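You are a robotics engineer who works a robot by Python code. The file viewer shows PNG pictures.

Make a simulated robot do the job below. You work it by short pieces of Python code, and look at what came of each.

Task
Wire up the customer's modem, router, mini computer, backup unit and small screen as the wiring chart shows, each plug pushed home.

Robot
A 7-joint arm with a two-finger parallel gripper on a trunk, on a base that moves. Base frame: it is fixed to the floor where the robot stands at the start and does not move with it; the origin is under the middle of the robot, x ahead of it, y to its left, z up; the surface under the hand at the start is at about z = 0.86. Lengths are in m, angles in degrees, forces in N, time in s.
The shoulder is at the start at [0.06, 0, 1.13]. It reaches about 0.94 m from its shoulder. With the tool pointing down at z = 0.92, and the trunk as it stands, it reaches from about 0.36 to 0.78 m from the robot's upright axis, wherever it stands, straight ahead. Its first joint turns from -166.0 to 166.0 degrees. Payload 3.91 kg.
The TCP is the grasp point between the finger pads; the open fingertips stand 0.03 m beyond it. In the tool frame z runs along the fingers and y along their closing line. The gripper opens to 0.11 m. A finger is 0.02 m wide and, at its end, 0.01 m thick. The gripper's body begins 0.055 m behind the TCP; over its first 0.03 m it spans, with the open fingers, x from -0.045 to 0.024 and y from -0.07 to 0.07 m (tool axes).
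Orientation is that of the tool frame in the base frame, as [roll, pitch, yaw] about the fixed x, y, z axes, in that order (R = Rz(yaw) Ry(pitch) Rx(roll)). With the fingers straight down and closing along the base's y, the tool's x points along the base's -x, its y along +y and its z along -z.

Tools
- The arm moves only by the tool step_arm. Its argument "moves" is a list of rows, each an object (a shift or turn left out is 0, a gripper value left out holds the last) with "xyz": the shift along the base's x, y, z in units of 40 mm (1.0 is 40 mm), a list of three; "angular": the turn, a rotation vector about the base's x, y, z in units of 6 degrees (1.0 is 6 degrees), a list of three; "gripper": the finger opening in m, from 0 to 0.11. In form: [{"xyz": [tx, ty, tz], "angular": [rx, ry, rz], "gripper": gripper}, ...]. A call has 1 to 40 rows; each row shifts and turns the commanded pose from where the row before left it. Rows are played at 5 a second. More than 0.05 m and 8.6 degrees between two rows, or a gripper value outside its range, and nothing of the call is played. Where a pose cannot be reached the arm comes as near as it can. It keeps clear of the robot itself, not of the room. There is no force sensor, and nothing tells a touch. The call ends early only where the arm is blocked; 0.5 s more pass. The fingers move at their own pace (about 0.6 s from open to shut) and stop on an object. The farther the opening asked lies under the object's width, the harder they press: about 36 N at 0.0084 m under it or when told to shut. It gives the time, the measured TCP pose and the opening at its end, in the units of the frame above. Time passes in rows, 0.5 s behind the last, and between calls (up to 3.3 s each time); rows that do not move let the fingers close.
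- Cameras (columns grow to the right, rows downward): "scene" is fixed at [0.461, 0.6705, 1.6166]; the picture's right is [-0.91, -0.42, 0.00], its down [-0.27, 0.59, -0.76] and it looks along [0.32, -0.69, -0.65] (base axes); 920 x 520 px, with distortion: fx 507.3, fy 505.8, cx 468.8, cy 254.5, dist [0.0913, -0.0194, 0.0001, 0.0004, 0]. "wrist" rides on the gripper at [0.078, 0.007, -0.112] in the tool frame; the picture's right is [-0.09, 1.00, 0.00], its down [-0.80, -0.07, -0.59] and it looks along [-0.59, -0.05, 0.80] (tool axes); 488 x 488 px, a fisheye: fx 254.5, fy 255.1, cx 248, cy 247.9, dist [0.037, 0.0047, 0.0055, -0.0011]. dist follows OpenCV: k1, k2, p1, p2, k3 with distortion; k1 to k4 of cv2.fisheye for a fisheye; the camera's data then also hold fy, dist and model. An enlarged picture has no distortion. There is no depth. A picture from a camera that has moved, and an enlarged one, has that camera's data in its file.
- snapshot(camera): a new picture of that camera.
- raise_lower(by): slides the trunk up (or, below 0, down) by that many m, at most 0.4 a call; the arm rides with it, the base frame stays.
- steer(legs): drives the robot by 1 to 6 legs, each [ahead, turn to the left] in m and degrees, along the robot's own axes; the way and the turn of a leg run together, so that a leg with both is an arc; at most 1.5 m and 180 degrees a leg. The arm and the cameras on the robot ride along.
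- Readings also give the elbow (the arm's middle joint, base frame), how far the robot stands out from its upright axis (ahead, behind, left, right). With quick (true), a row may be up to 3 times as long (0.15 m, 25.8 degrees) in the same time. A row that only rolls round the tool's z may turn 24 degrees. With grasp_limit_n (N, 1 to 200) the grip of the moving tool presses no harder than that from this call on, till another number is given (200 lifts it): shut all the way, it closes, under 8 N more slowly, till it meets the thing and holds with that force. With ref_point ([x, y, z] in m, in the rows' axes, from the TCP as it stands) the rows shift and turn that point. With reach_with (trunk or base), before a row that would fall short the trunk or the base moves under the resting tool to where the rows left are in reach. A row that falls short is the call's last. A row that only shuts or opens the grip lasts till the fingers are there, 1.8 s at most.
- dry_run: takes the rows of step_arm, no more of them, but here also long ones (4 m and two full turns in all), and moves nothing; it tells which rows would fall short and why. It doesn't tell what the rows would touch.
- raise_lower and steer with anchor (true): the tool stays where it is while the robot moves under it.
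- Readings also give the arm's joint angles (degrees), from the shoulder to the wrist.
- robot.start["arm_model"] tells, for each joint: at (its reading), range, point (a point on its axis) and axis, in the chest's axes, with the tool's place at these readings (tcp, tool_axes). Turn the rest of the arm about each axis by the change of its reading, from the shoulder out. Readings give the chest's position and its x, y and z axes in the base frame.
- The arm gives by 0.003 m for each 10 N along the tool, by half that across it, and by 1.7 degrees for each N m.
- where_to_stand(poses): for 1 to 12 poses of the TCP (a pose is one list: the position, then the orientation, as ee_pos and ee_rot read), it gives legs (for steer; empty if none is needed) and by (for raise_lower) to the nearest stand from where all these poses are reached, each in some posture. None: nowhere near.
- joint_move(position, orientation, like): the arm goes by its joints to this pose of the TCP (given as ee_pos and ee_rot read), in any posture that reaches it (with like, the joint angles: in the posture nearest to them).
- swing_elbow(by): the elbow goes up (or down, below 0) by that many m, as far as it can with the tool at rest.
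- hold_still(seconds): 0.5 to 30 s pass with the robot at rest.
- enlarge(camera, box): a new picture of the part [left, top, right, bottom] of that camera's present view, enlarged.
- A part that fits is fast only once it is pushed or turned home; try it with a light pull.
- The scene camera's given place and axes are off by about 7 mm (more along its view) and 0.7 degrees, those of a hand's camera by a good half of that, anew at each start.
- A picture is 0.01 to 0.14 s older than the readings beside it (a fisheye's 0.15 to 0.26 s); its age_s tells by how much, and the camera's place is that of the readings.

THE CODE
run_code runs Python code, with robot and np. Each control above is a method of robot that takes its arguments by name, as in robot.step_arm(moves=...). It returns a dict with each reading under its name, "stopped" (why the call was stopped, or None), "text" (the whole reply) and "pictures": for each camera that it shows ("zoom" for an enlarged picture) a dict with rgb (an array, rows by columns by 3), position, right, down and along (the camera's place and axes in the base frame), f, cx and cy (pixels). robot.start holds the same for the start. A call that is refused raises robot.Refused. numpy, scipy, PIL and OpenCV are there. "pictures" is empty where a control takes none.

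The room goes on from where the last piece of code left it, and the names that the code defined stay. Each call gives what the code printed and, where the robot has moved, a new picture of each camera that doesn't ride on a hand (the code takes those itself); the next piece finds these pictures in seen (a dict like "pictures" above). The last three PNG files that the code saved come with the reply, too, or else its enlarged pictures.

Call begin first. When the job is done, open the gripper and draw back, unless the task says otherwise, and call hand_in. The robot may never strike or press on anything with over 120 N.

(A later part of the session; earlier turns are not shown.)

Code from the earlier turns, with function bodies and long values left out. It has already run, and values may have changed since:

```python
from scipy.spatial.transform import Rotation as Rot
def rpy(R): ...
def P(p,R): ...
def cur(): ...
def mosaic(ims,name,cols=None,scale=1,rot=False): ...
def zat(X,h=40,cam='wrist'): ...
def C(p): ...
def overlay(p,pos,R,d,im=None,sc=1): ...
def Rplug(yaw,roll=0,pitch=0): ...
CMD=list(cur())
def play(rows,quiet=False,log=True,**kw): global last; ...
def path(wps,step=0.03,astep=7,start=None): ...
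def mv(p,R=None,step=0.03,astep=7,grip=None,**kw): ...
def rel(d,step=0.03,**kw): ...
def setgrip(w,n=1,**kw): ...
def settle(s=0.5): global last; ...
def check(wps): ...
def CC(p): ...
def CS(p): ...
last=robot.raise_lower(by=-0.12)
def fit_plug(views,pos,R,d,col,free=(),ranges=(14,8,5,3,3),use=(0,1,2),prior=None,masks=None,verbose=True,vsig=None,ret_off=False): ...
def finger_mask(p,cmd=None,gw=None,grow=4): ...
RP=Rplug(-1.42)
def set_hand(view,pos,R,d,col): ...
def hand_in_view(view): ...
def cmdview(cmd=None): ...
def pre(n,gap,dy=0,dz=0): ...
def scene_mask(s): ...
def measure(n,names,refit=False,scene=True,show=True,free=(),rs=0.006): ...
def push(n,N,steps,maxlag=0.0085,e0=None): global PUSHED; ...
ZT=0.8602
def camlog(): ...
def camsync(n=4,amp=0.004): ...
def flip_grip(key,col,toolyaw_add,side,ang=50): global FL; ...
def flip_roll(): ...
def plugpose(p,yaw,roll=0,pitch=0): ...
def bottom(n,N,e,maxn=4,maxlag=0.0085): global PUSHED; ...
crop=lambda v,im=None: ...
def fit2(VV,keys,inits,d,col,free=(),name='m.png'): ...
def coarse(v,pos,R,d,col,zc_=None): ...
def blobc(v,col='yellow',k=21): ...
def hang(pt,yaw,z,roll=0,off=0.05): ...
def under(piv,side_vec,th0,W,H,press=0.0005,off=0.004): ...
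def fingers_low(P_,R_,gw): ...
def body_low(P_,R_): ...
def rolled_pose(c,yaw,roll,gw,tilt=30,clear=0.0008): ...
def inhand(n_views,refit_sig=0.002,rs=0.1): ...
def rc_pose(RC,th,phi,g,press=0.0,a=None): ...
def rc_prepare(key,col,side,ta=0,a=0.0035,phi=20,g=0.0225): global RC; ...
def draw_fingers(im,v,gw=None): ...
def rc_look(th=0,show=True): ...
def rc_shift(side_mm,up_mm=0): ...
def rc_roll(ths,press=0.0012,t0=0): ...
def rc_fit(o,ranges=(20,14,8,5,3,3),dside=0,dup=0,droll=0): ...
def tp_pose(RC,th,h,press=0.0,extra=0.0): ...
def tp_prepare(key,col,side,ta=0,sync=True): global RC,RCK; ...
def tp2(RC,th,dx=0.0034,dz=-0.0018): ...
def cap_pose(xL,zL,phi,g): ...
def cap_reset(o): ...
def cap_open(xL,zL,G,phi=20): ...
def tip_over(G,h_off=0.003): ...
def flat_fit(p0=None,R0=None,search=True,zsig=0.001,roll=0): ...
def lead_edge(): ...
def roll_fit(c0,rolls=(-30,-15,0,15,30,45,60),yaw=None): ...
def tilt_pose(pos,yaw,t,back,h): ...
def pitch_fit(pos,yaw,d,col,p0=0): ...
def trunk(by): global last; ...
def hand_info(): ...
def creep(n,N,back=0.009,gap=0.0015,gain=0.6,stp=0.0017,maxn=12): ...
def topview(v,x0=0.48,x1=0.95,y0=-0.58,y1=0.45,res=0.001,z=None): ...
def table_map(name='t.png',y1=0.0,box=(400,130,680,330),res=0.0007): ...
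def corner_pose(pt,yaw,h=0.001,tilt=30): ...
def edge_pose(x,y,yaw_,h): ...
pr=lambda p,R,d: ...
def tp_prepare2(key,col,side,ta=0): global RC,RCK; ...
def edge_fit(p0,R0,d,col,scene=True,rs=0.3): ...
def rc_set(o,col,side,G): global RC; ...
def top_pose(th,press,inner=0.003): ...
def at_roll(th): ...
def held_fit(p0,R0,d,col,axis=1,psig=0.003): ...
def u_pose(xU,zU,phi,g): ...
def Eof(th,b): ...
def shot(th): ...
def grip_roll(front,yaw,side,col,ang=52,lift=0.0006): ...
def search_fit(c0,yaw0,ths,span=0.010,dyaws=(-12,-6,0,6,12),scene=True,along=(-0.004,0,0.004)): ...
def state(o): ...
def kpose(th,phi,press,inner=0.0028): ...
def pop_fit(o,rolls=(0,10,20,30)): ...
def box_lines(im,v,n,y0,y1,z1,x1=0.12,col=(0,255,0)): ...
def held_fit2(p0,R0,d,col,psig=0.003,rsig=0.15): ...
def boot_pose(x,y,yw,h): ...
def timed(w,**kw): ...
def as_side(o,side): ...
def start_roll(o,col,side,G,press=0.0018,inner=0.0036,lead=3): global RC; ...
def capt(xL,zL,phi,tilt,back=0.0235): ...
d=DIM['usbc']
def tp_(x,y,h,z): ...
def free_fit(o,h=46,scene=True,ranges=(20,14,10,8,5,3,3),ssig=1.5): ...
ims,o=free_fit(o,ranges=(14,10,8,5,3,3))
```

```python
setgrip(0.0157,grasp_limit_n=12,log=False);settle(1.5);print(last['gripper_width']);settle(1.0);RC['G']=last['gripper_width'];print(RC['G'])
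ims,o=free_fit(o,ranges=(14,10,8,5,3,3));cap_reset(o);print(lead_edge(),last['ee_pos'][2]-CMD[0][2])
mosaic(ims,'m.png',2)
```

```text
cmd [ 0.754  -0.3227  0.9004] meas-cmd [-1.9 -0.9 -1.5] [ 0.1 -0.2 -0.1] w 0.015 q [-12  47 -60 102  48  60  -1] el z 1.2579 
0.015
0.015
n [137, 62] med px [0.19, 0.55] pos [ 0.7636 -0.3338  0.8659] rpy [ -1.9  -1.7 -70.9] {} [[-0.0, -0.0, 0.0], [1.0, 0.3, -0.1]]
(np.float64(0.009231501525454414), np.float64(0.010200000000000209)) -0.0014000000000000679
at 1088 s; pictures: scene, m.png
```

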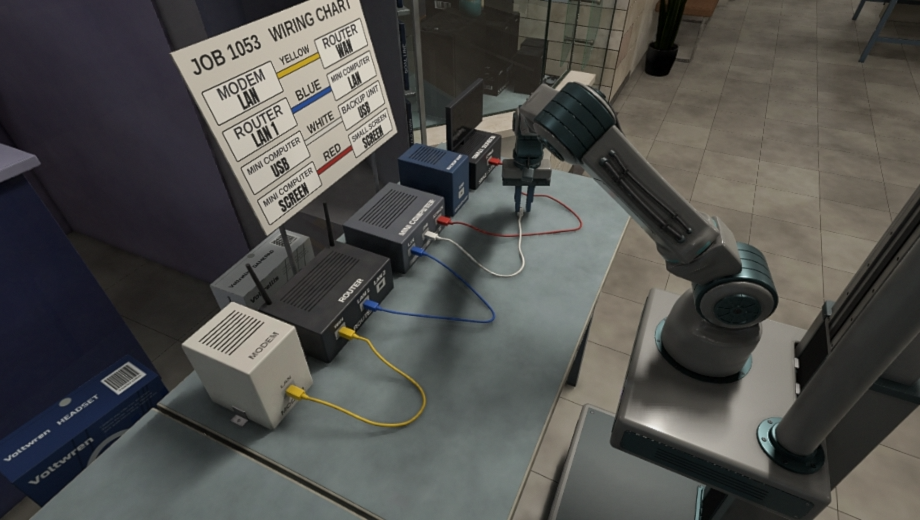

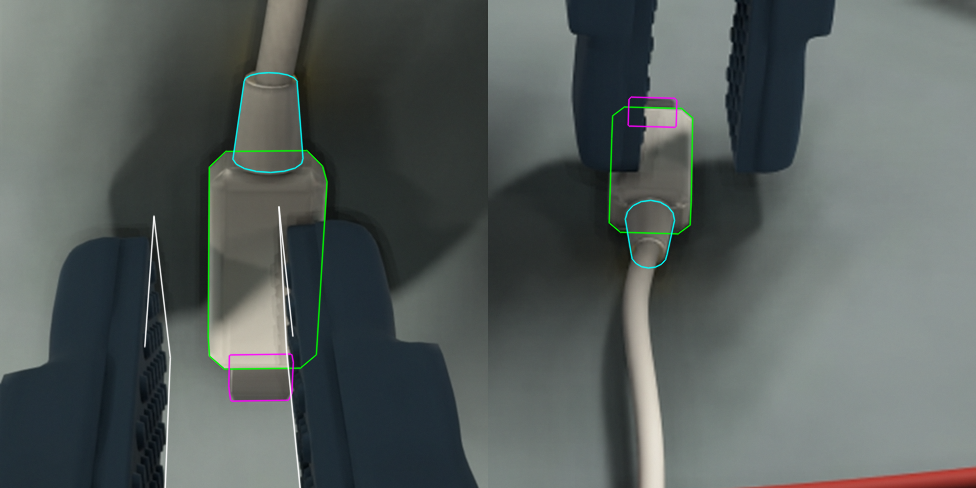

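```python
sh=np.array([-0.0012,-0.0007,-0.0012]);CMD[0]=CMD[0]+sh
ims,o=free_fit((o[0]+sh,o[1],o[2]),ranges=(14,10,8,5,3,3));cap_reset(o);print(lead_edge())
w=[capt(0.0088,0.0097,0,5,0.0242),capt(0.0088,0.0095,3,11,0.024),capt(0.009,0.0093,7,17),capt(0.009,0.0093,11,22),capt(0.0095,0.0096,15,24)]
print([round(body_low(*x)*1e3) for x in w],[round(fingers_low(*x,0.015)*1e3,1) for x in w]);check(w)
play(path(w[:3],0.004,3),log=False);settle()
im,o=free_fit(o,scene=False);ims+=im
if abs(rpy(o[1])[0])<10:
    cap_reset(o);play(path([capt(0.009,0.0093,11,22),capt(0.0095,0.0096,15,24)],0.004,3),log=False);settle()
    im,o=free_fit(o,scene=False);ims+=im
mosaic(ims,'m.png',2)
```

```text
n [138, 60] med px [0.15, 0.43] pos [ 0.7622 -0.3341  0.8653] rpy [ -1.3  -0.8 -70.8] {} [[-0.0, -0.0, 0.0], [1.5, 0.5, -0.1]]
(np.float64(0.009209463973801154), np.float64(0.00900000000000023))
[93, 86, 76, 66, 59] [np.float64(9.7), np.float64(8.2), np.float64(6.3), np.float64(4.5), np.float64(3.1)]
every row is in reach
cmd [ 0.7459 -0.3158  0.9   ] meas-cmd [0.9 0.2 0.3] [ 0.1 -0.3  0.1] w 0.015 q [-22  41 -63 117  58  36  -4] el z 1.287 
n [127] med px [0.16] pos [ 0.7614 -0.3345  0.8655] rpy [  2.7  -0.7 -71.9] {} [[0.0, 0.0, 0.0]]
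cmd [ 0.7411 -0.3132  0.8983] meas-cmd [1.6 1.  0.4] [ 0.1 -0.1  0. ] w 0.015 q [-18  33 -54 125  74  19 -18] el z 1.3208 
n [95] med px [0.21] pos [ 0.7607 -0.334   0.8653] rpy [  6.1   3.4 -71.7] {} [[0.0, -0.0, -0.0]]
at 1093 s; pictures: scene, m.png
```

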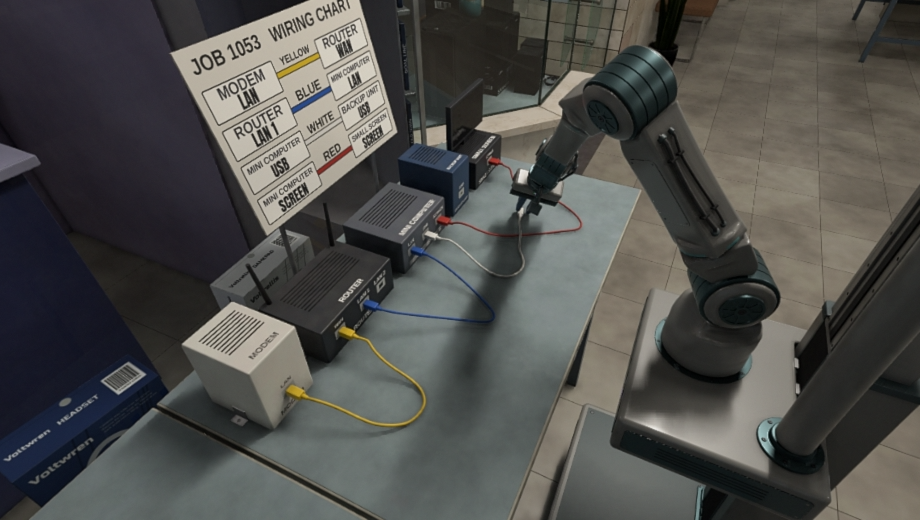

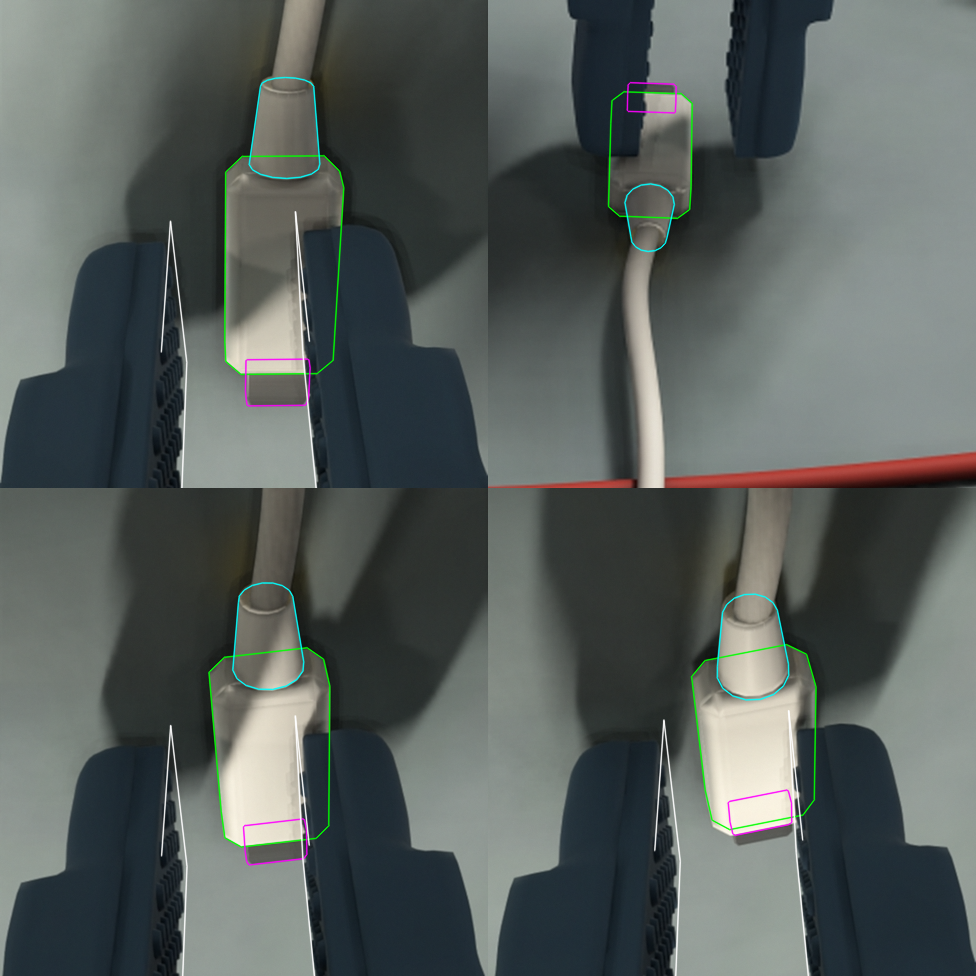

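```python
def pop_fit2(rolls=(0,8,16,24,32)):
    im,o2=search_fit(RC['c2'].copy(),RC['yaw'],[90-r for r in rolls],span=0.003,dyaws=(-3,0,3),along=(-0.001,0.001),scene=False)
    return im,o2
ims=[]
for xl in (0.0110,0.0120,0.0128,0.0136,0.0144):
    mv(*capt(xl,0.0097,15,24),step=0.002,log=False,quiet=True);settle()
    im,o2=pop_fit2();ims+=im
    if rpy(o2[1])[0]*RC['side']>12: break
print(xl,'low',fingers_low(*cur(),0.015),last['gripper_width'])
mosaic(ims,'m.png',3)
```

```text
n [102] med px [0.53] pos [ 0.761  -0.3344  0.8669] rpy [ 19.5  -0.1 -72.3] {} [[-0.0, -0.0, 0.0]]
0.011 low 0.0036465788648332165 0.015
at 1094 s; pictures: scene, m.png
```

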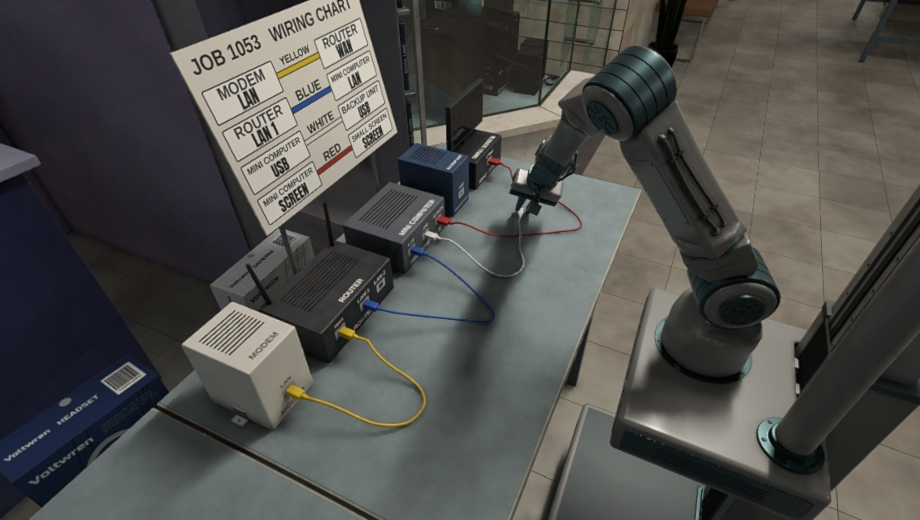

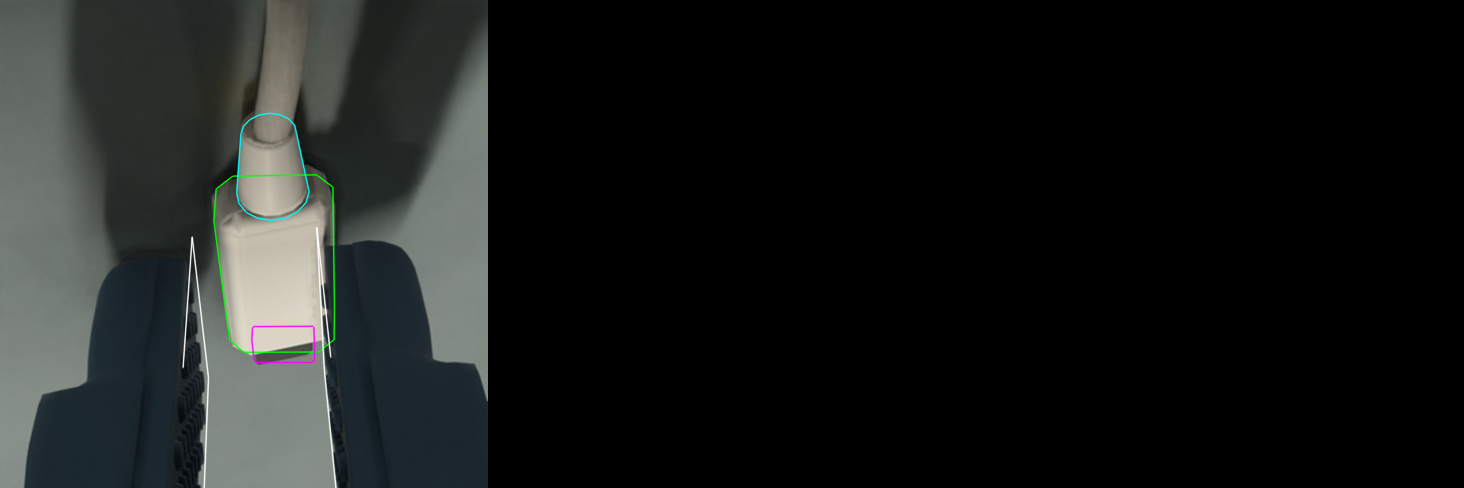

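```python
ims=[]
for xl in (0.0121,0.0131,0.0140):
    mv(*capt(xl,0.0099,15,24),step=0.002,log=False,quiet=True);settle()
    v=CC(zat(RC['c2'],30));ims.append(draw_fingers(v['rgb'].copy(),v))
print('low',fingers_low(*cur(),0.015),last['gripper_width'])
mosaic(ims,'m.png',3)
```

```text
low 0.0033465788648331385 0.015
at 1096 s; pictures: scene, m.png
```

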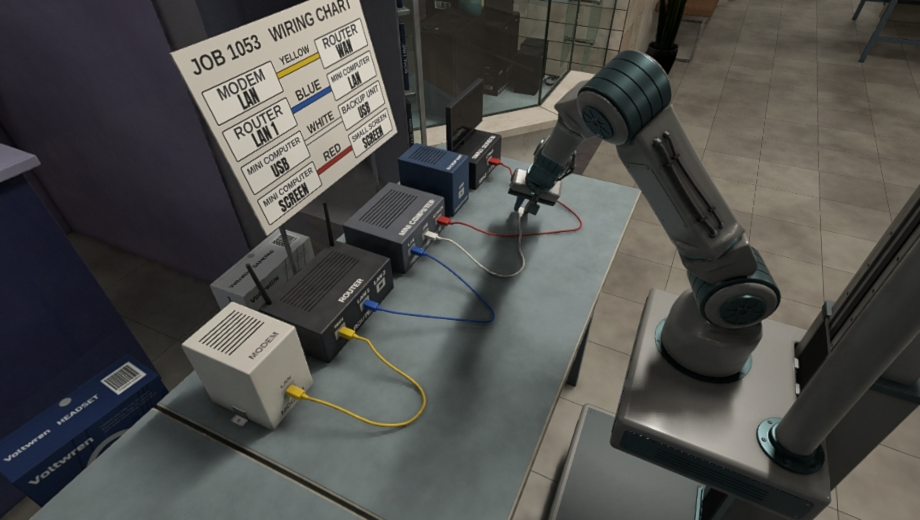

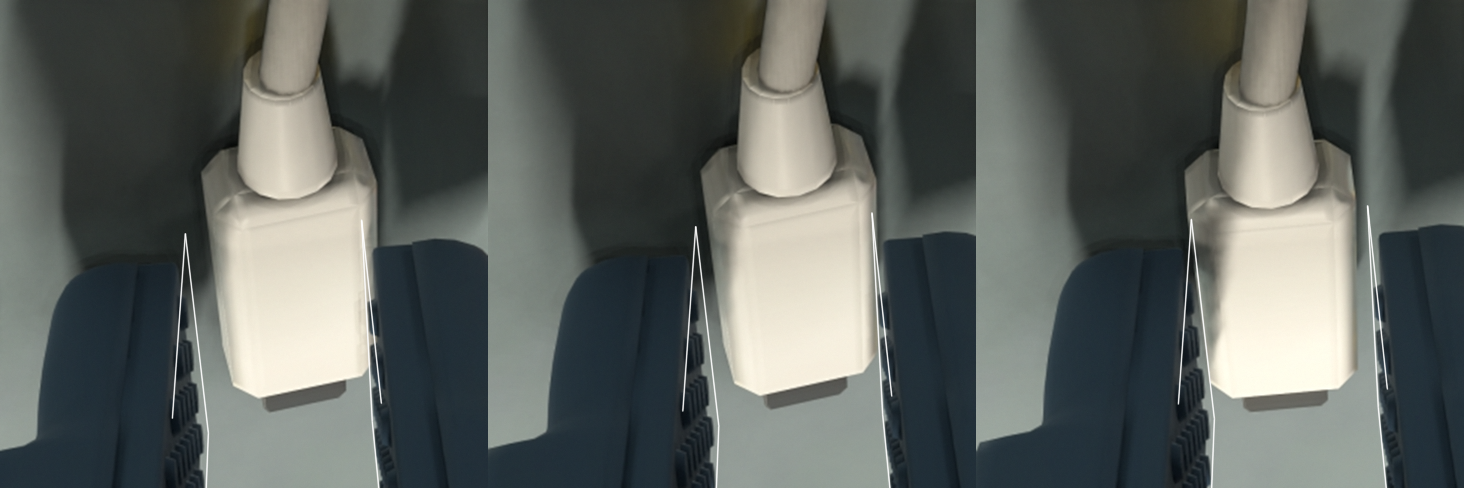

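```python
dn=RC['s']*np.sin(np.radians(15))-np.array([0,0,np.cos(np.radians(15))])
rel(dn*0.0023,step=0.0015,log=False,quiet=True)
setgrip(0,grasp_limit_n=10,log=False);settle();print(last['gripper_width'])
v=CC(zat(RC['c2'],42))
R0=Rplug(RC['yaw'],15);tipc=CMD[0]+CMD[1][:,2]*0.03
p0=RC['c2']+RC['ax']*0.014;p0[2]=ZT+0.0062;p0=p0+R0[:,1]*((tipc-p0)@R0[:,1]);ty=CMD[1][:,1]
pr=lambda p,R,d:np.r_[Rot.from_matrix(R@R0.T).as_rotvec()/0.03,(p[2]-p0[2])/0.0005,R[:,0]@ty/0.01]
o3=fit_plug([v],p0,R0,d,'white',prior=pr,masks=[finger_mask(v,grow=1)],ranges=(12,8,5,3,3));set_hand(v,*o3,'white');hand_info()
ims=[draw_fingers(overlay(v,*o3),v)]
if 0.0125<last['gripper_width']<0.0148:
    rel([0,0,0.012],step=0.006,log=False,quiet=True)
    w=[plugpose([0.775,-0.335,0.888],-55),plugpose([0.795,-0.325,0.888],-30),plugpose([0.815,-0.31,0.885],-10)]
    play(path(w,0.01,4),log=False);settle()
    im,o4=held_fit2(*hand_in_view(cmdview()),d,'white');ims+=im;print(last['gripper_width'])
mosaic(ims,'m.png',3)
```

```text
cmd [ 0.7459 -0.3116  0.8963] meas-cmd [ 1.7 -0.2  0.8] [ 0.1 -0.1  0. ] w 0.0132 q [-19  34 -55 124  75  20 -18] el z 1.3142 
0.0132
n [94] med px [0.12] pos [ 0.7617 -0.3347  0.8667] rpy [ 15.7  -1.  -72.2] {} 
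finger corners in plug frame mm [[-5.4, 0.2, 7.4], [-23.8, 0.1, -0.4]] tilt 22.9
cmd [ 0.7892 -0.305   0.9161] meas-cmd [0.1 0.3 1.9] [-0.1  0.2  0.2] w 0.0132 q [ -3  30 -39 113  55  31 -65] el z 1.3241 
n [93, 25] med px [0.18, 2.14] pos [ 0.8146 -0.3099  0.8854] rpy [  0.3   0.2 -10.2] {} [[-0.0, 0.0, -0.0], [0.0, -0.0, 0.0]]
finger corners in plug frame mm [[-4.9, 0.2, 7.0], [-23.3, -0.1, -0.9]] tilt 23.2
0.0132
at 1104 s; pictures: scene, m.png
```

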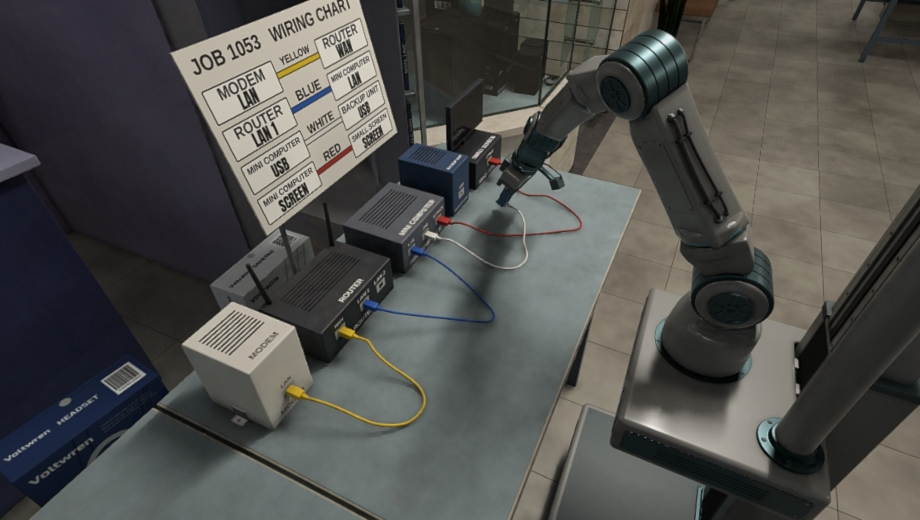

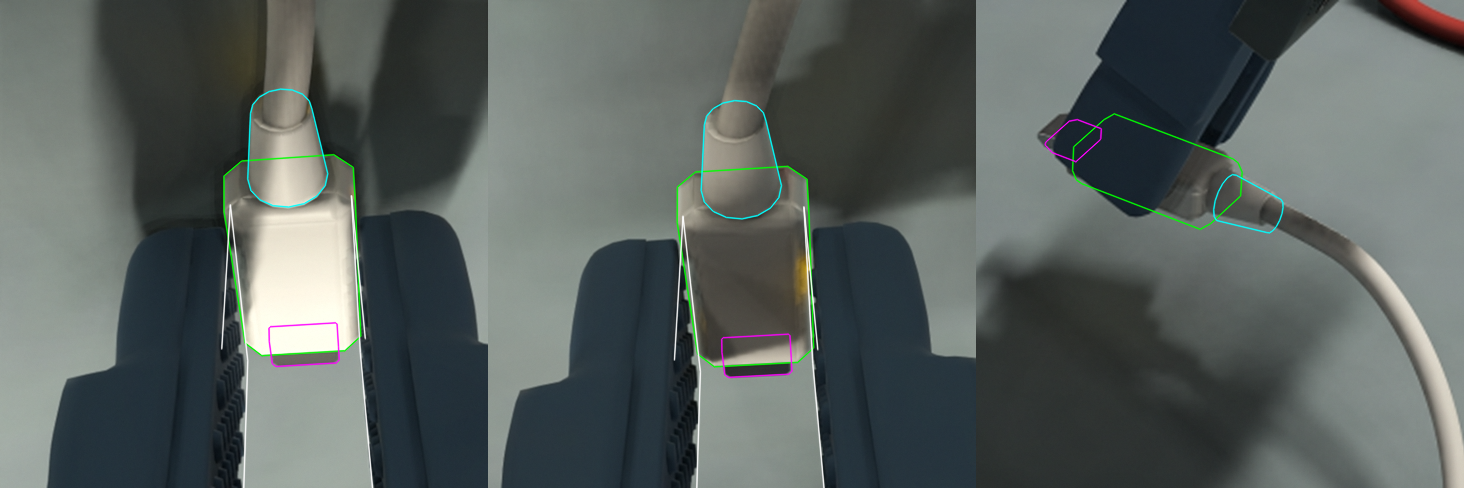

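```python
camsync(n=6)
pos,R=hand_in_view(cmdview());yaw=rpy(R)[2];pos=np.array([pos[0],pos[1],ZT+0.0045])
mv(*tilt_pose(pos,yaw,23.2,0.0141,0.0076),step=0.004,log=False);settle()
setgrip(0,grasp_limit_n=3.5,log=False,quiet=True);settle()
play(path([tilt_pose(pos,yaw,t,0.0141,h) for t,h in((23.2,0.0062),(24,0.0052),(25,0.0045))],0.001),log=False);settle();print('low',fingers_low(*cur(),0.014))
for k in range(2):
    lo=fingers_low(*cur(),0.014)
    if lo<0.0012: break
    rel([0,0,-0.0008],step=0.001,log=False,quiet=True);settle();print('low',fingers_low(*cur(),0.014))
setgrip(0,grasp_limit_n=40,log=False);settle()
rel([0,0,0.025],step=0.008,log=False,quiet=True);settle()
tipc=CMD[0]+CMD[1][:,2]*0.03
im,o4=held_fit2(np.array([pos[0],pos[1],tipc[2]-0.0005]),Rplug(yaw,0,0),d,'white')
poses=[plugpose([0.81,-0.30,0.915],15,12,5),plugpose([0.81,-0.30,0.92],25,20,10),plugpose([0.81,-0.30,0.915],5,15,0)]
check(poses);inhand(poses);hand_info()
```

```text
camsync mm [ 1.21 -0.65  0.86] sd [0.47 0.25 0.32] deg [-0.11  0.01 -0.01]
cmd [ 0.7902 -0.306   0.8954] meas-cmd [0.4 0.1 1.1] [ 0.4 -0.2 -0.3] w 0.0132 q [  0  32 -36 114  61  30 -70] el z 1.3235 
cmd [ 0.7894 -0.3059  0.8919] meas-cmd [0.9 0.7 1.9] [ 0.   0.1 -0.2] w 0.0138 q [  2  31 -34 115  65  27 -74] el z 1.3193 
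low 0.002151450358778395
low 0.000890941802211942
cmd [ 0.7894 -0.3059  0.8911] meas-cmd [0.  0.3 1.3] [-0.  -0.2 -0.4] w 0.0124 q [  2  31 -34 116  65  27 -75] el z 1.3209 
n [79, 23] med px [0.22, 2.11] pos [ 0.8152 -0.3105  0.8893] rpy [  0.1  -0.3 -10.2] {} [[0.0, -0.0, 0.0], [-0.1, 0.0, -0.1]]
finger corners in plug frame mm [[-4.4, 0.1, 3.8], [-22.6, 0.0, -4.5]] tilt 24.7
every row is in reach
n [19, 42, 25, 62] med px [1.51, 1.05, 0.4, 0.15] pos [ 0.0037 -0.0146  0.1723] rpy [-174.   -60.6   81. ] {} [[-0.0, 0.2, -0.0], [-0.0, 0.0, -0.1], [0.0, -0.2, 0.1], [0.0, -0.0, -0.0]]
in-hand change mm [ 0.24 -0.01 -0.19] deg [-0.1  -0.23  0.03]
plug now [ 0.8102 -0.2999  0.9148] [14.9 -0.2  5. ]
finger corners in plug frame mm [[-4.7, 0.1, 4.0], [-22.9, 0.1, -4.2]] tilt 24.5
at 1125 s; pictures: scene, m.png
```

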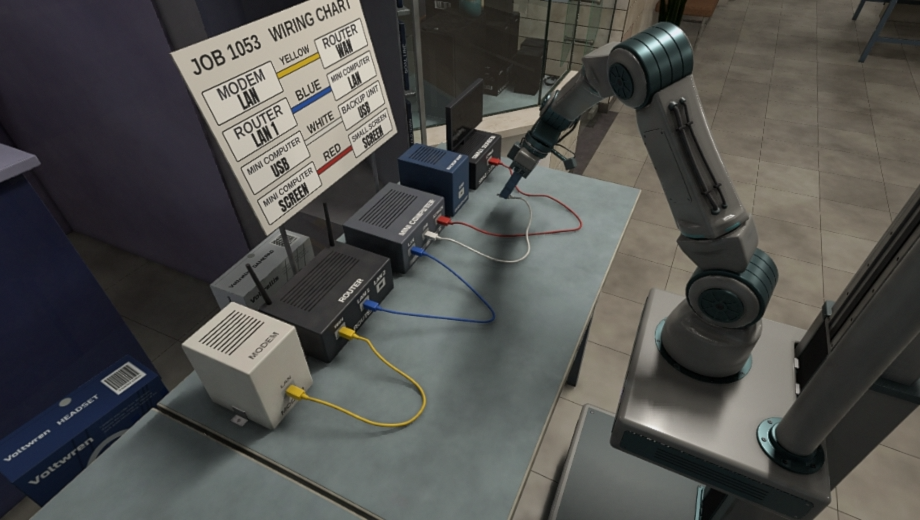

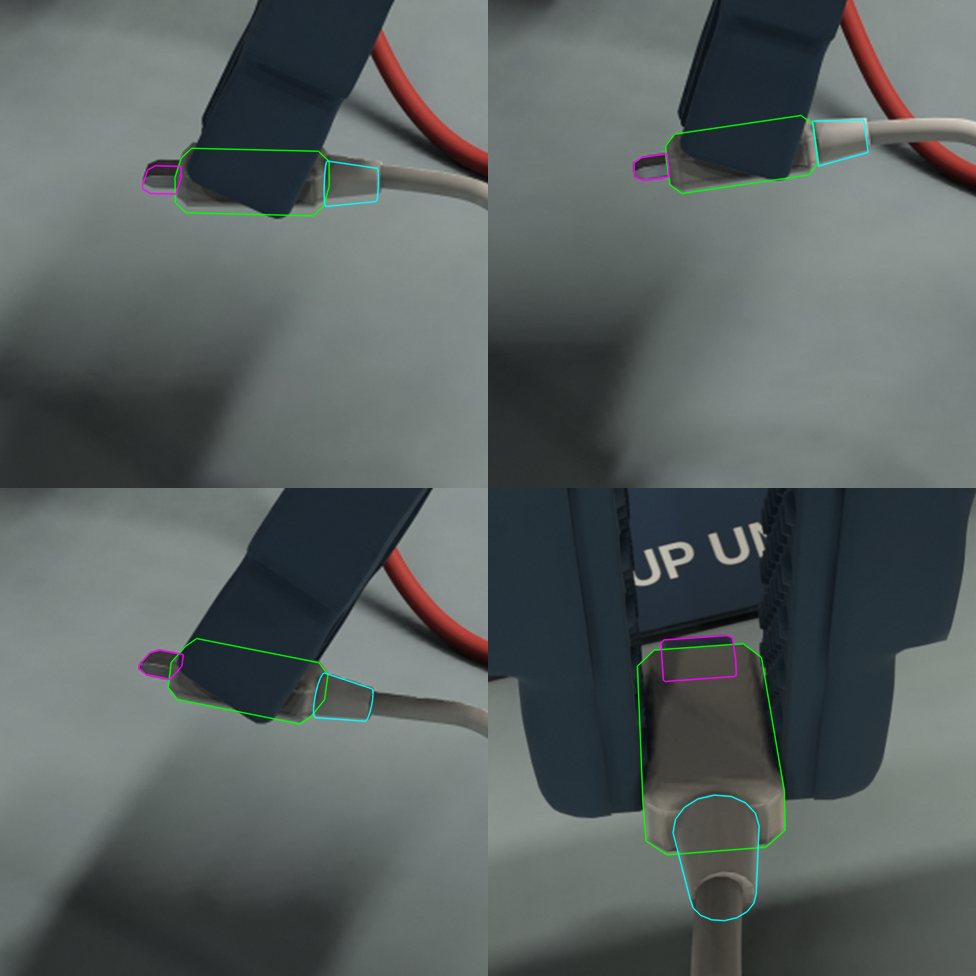

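```python
n='bk';N=['bk','pcS','sc']
check([pre(n,0.04,0,0.008),pre(n,-0.012)])
mv(*pre(n,0.04,0,0.008),step=0.015,astep=5);settle()
mv(*pre(n,0.008),step=0.012);settle()
e,an,pos,R=measure(n,N)
```

```text
every row is in reach
cmd [ 0.8296 -0.2756  0.944 ] meas-cmd [0.2 0.4 0.6] [ 0.2 -0.1 -0. ] w 0.0124 q [ -4  29 -36 108  52  35 -65] el z 1.3298 
cmd [ 0.8616 -0.2764  0.936 ] meas-cmd [0.5 1.3 0.7] [ 0.3 -0.1  0. ] w 0.0124 q [ -4  34 -37 102  54  38 -63] el z 1.3092 
tip err mm [-7.5   0.08  0.31] ang [ 0.32 -0.13 -0.02]
at 1129 s; pictures: scene, m.png
```

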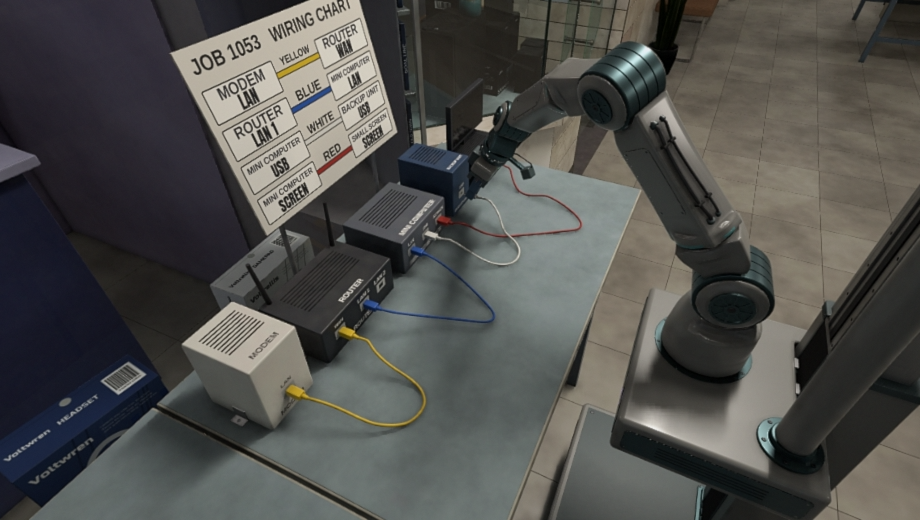

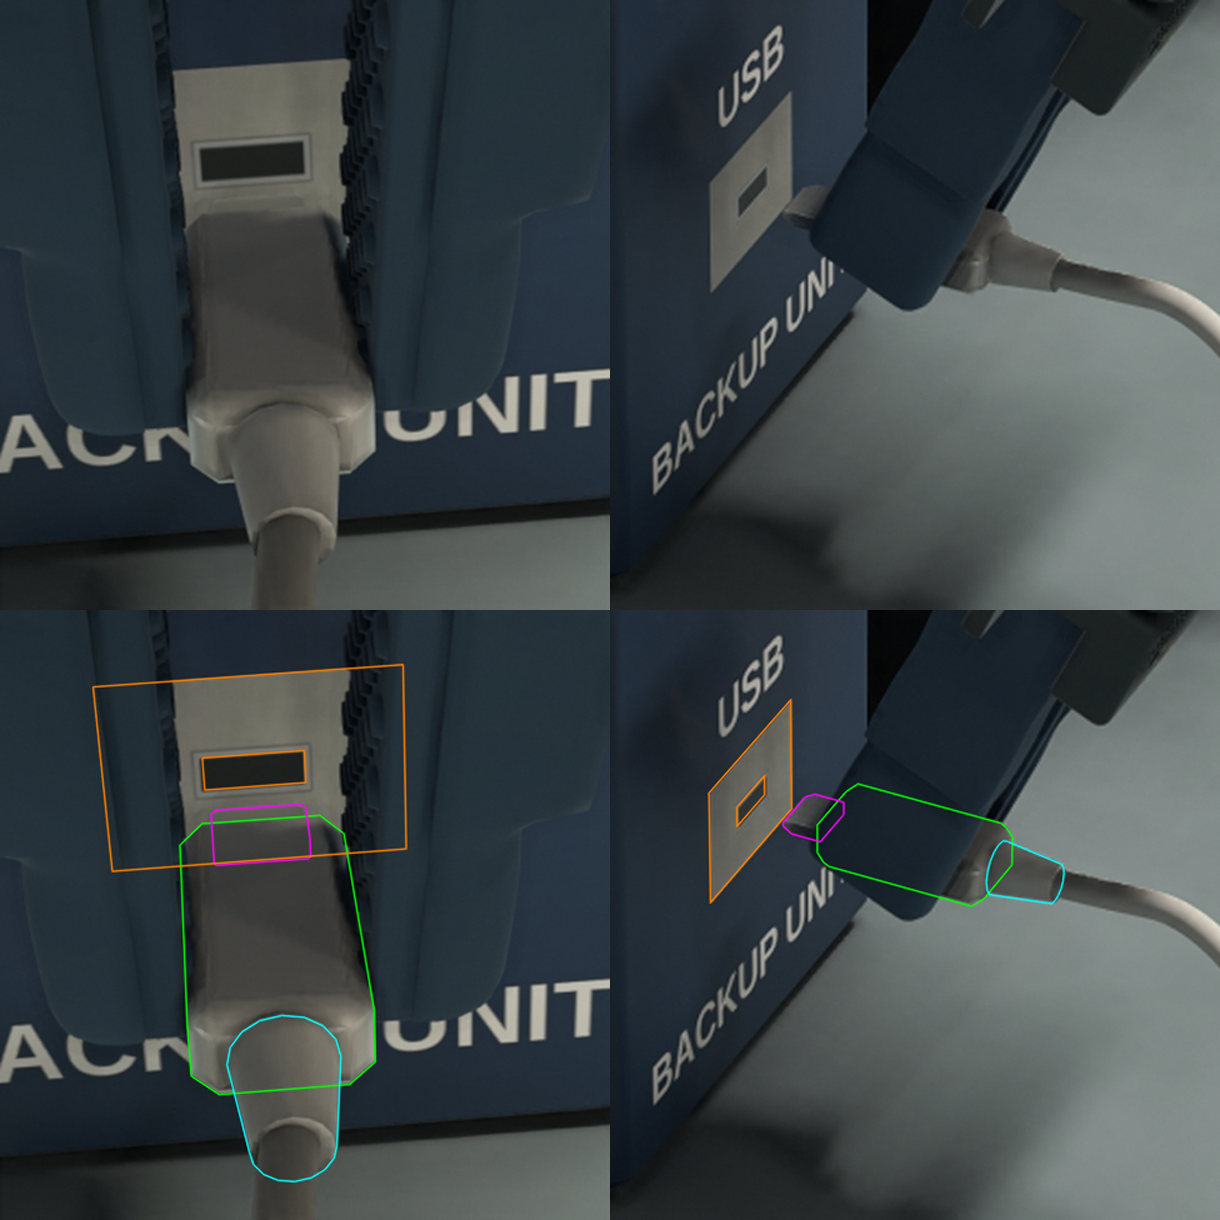

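```python
e,an,pos,R=creep(n,N,back=0,gap=0.001,stp=0.0016);PUSHED=e[0]
```

```text
tip err mm [-7.5   0.09  0.31] ang [ 0.32 -0.13 -0.02]
tip err mm [-6.06 -0.41  0.34] ang [ 0.23 -0.17 -0.03]
tip err mm [-4.12  0.76  0.14] ang [ 0.17 -0.12 -0.11]
tip err mm [-2.62 -0.46  0.06] ang [ 0.24 -0.11 -0.01]
tip err mm [-1.42  0.04  0.39] ang [ 0.38 -0.16  0.  ]
tip err mm [-1.42  0.04  0.39] ang [ 0.38 -0.16  0.  ]
at 1133 s; pictures: scene, m.png
```

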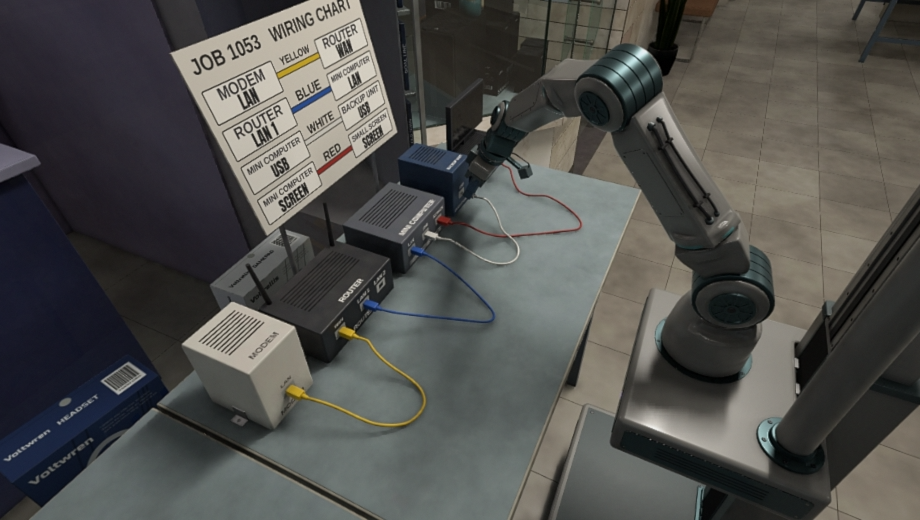

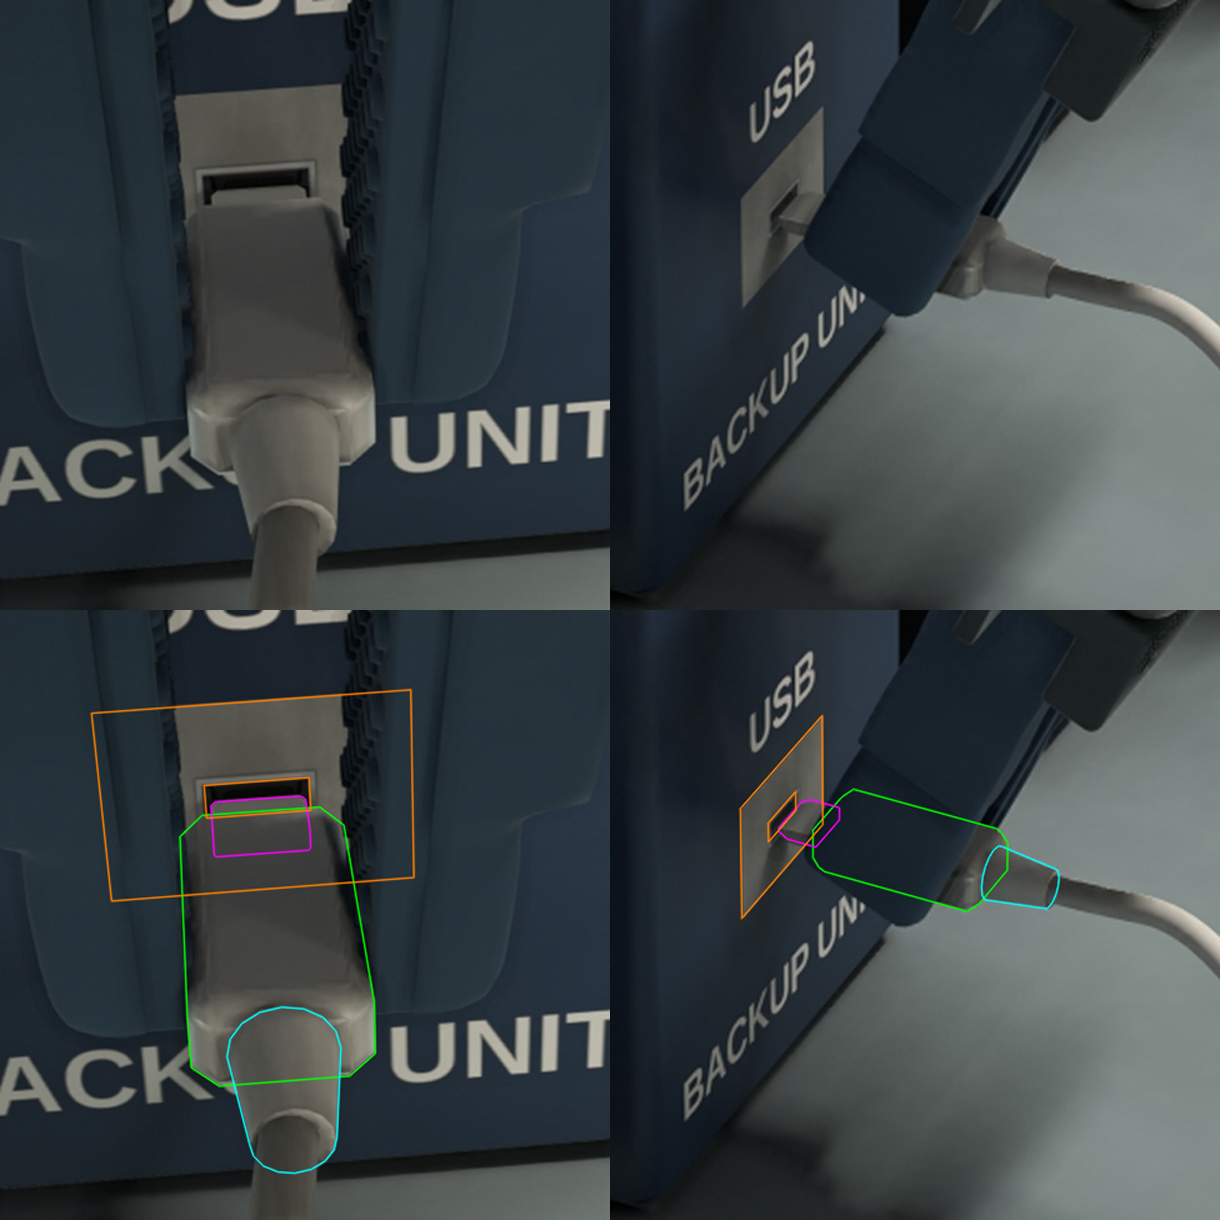

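```python
rel(RP@np.array([0,0,-0.0003]),quiet=True,log=False)
e,an,pos,R=push(n,N,[0.002,0.0015])
```

```text
tip err mm [-0.31 -0.24  0.37] ang [ 0.33 -0.07  0.  ]
   depth -0.3 lag 0.9
tip err mm [ 0.56 -0.36  0.32] ang [ 0.32  0.05 -0.03]
   depth 0.6 lag 1.5
tip err mm [ 0.56 -0.36  0.32] ang [ 0.32  0.05 -0.03]
at 1135 s; pictures: scene, m.png
```

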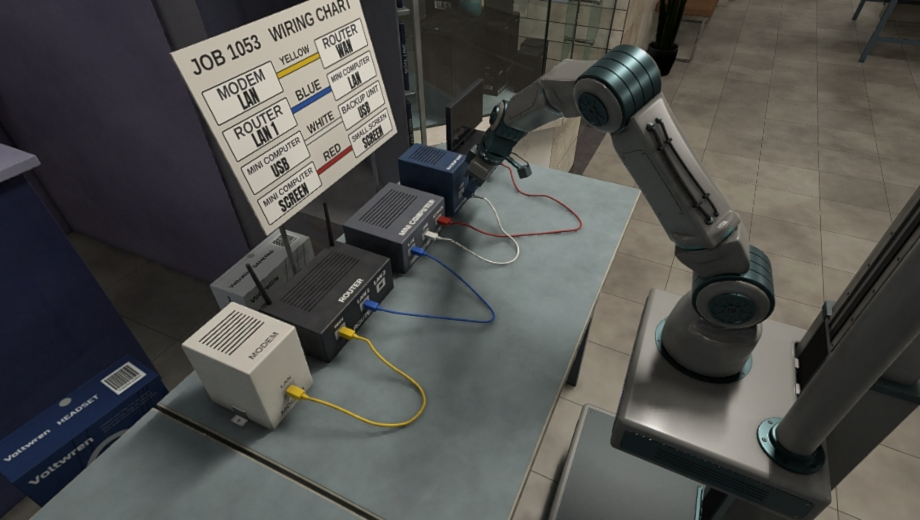

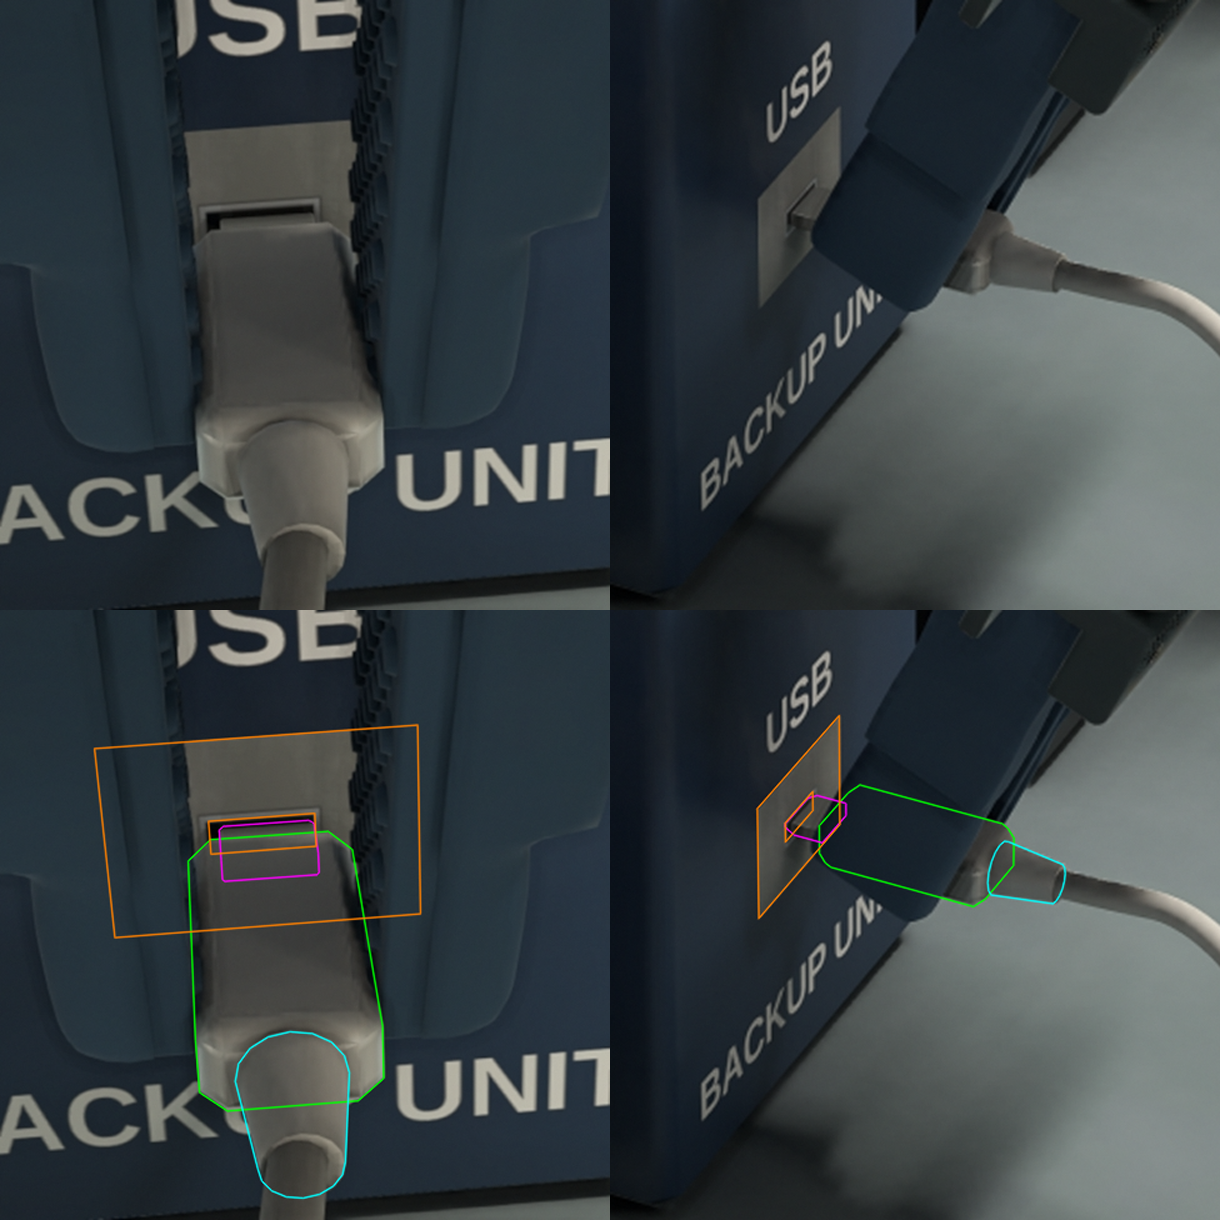

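```python
rel(RP@np.array([0,0.0005,-0.0001]),quiet=True,log=False);settle()
e,an,pos,R=push(n,N,[0.001])
e,an,pos,R=push(n,N,[0.001])
```

```text
tip err mm [ 1.11 -0.38  0.29] ang [ 0.33  0.13 -0.03]
   depth 1.1 lag 2.0
tip err mm [ 1.11 -0.38  0.29] ang [ 0.33  0.13 -0.03]
tip err mm [ 1.56 -0.47  0.36] ang [0.28 0.14 0.04]
   depth 1.6 lag 2.5
tip err mm [ 1.57 -0.47  0.36] ang [0.28 0.14 0.04]
at 1137 s; pictures: scene, m.png
```

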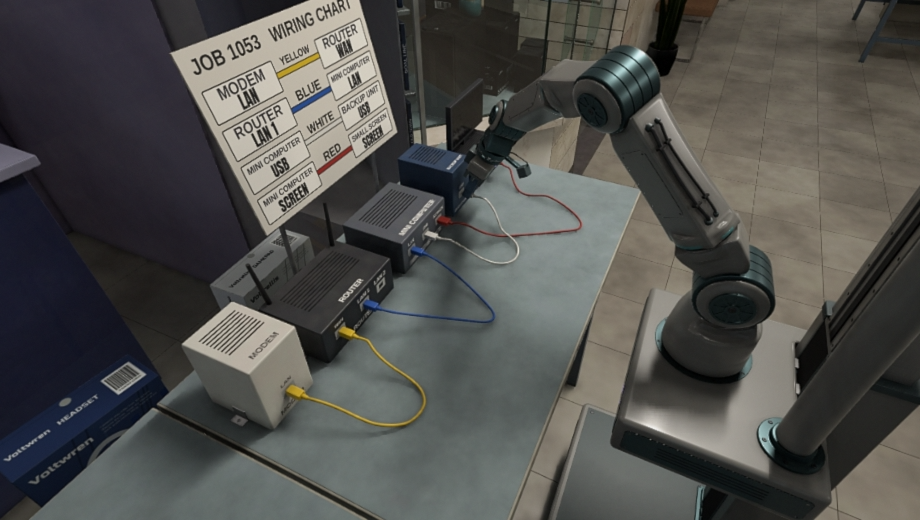

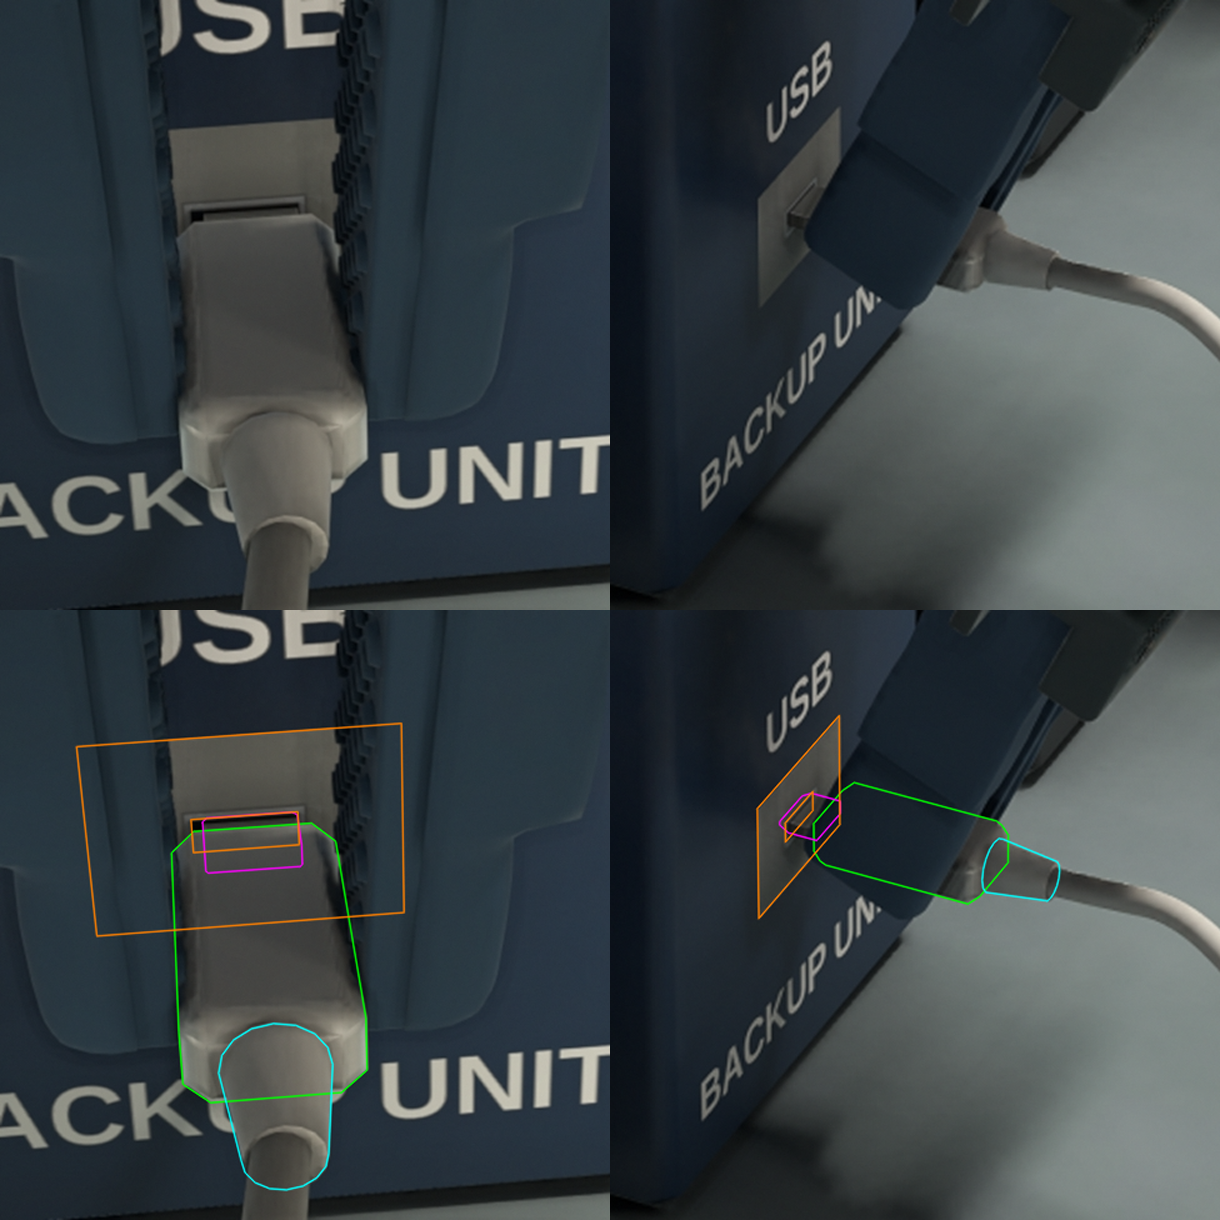

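```python
rel(RP@np.array([0,0.0002,-0.0001]),quiet=True,log=False)
for k in range(9):
    rel(RP[:,0]*0.001,step=0.0015,log=False,quiet=True);settle();PUSHED+=0.001
    e,an,pos,R=measure(n,N,show=False);lag=PUSHED-e[0];print('   depth %.1f lag %.1f'%(e[0]*1e3,lag*1e3))
    if lag>0.0075 or (e[0]>0.0055 and lag>0.004): break
e,an,pos,R=measure(n,N)
```

```text
tip err mm [ 2.15 -0.25  0.32] ang [ 0.3   0.29 -0.08]
   depth 2.2 lag 2.9
tip err mm [ 2.36 -0.22  0.32] ang [ 0.29  0.35 -0.09]
   depth 2.4 lag 3.7
cmd [ 0.8765 -0.276   0.935 ] meas-cmd [-3.8 -0.1  1.8] [ 0.3  0.4 -0.1] w 0.0124 q [ -4  36 -37  99  53  39 -61] el z 1.3008 
tip err mm [ 2.84 -0.11  0.31] ang [ 0.21  0.4  -0.08]
   depth 2.8 lag 4.2
cmd [ 0.8775 -0.276   0.935 ] meas-cmd [-4.6 -0.1  1.8] [ 0.2  0.4 -0.1] w 0.0124 q [ -4  36 -38  99  53  39 -61] el z 1.3008 
tip err mm [ 3.04 -0.09  0.31] ang [ 0.19  0.45 -0.1 ]
   depth 3.0 lag 5.0
tip err mm [ 5.9  -0.08  0.28] ang [ 0.21  0.36 -0.02]
   depth 5.9 lag 3.2
cmd [ 0.8795 -0.2761  0.935 ] meas-cmd [-4.   0.3  1.6] [ 0.3  0.3 -0.1] w 0.0124 q [ -4  36 -37  99  53  39 -61] el z 1.3011 
tip err mm [ 6.08 -0.08  0.3 ] ang [ 0.23  0.41 -0.  ]
   depth 6.1 lag 4.0
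cmd [ 0.8805 -0.2761  0.935 ] meas-cmd [-4.9  0.3  1.6] [ 0.3  0.4 -0.1] w 0.0124 q [ -4  36 -37  98  52  39 -60] el z 1.2985 
tip err mm [6.16 0.07 0.17] ang [ 0.25  0.38 -0.09]
   depth 6.2 lag 4.9
tip err mm [6.16 0.07 0.17] ang [ 0.25  0.38 -0.09]
at 1144 s; pictures: scene, m.png
```

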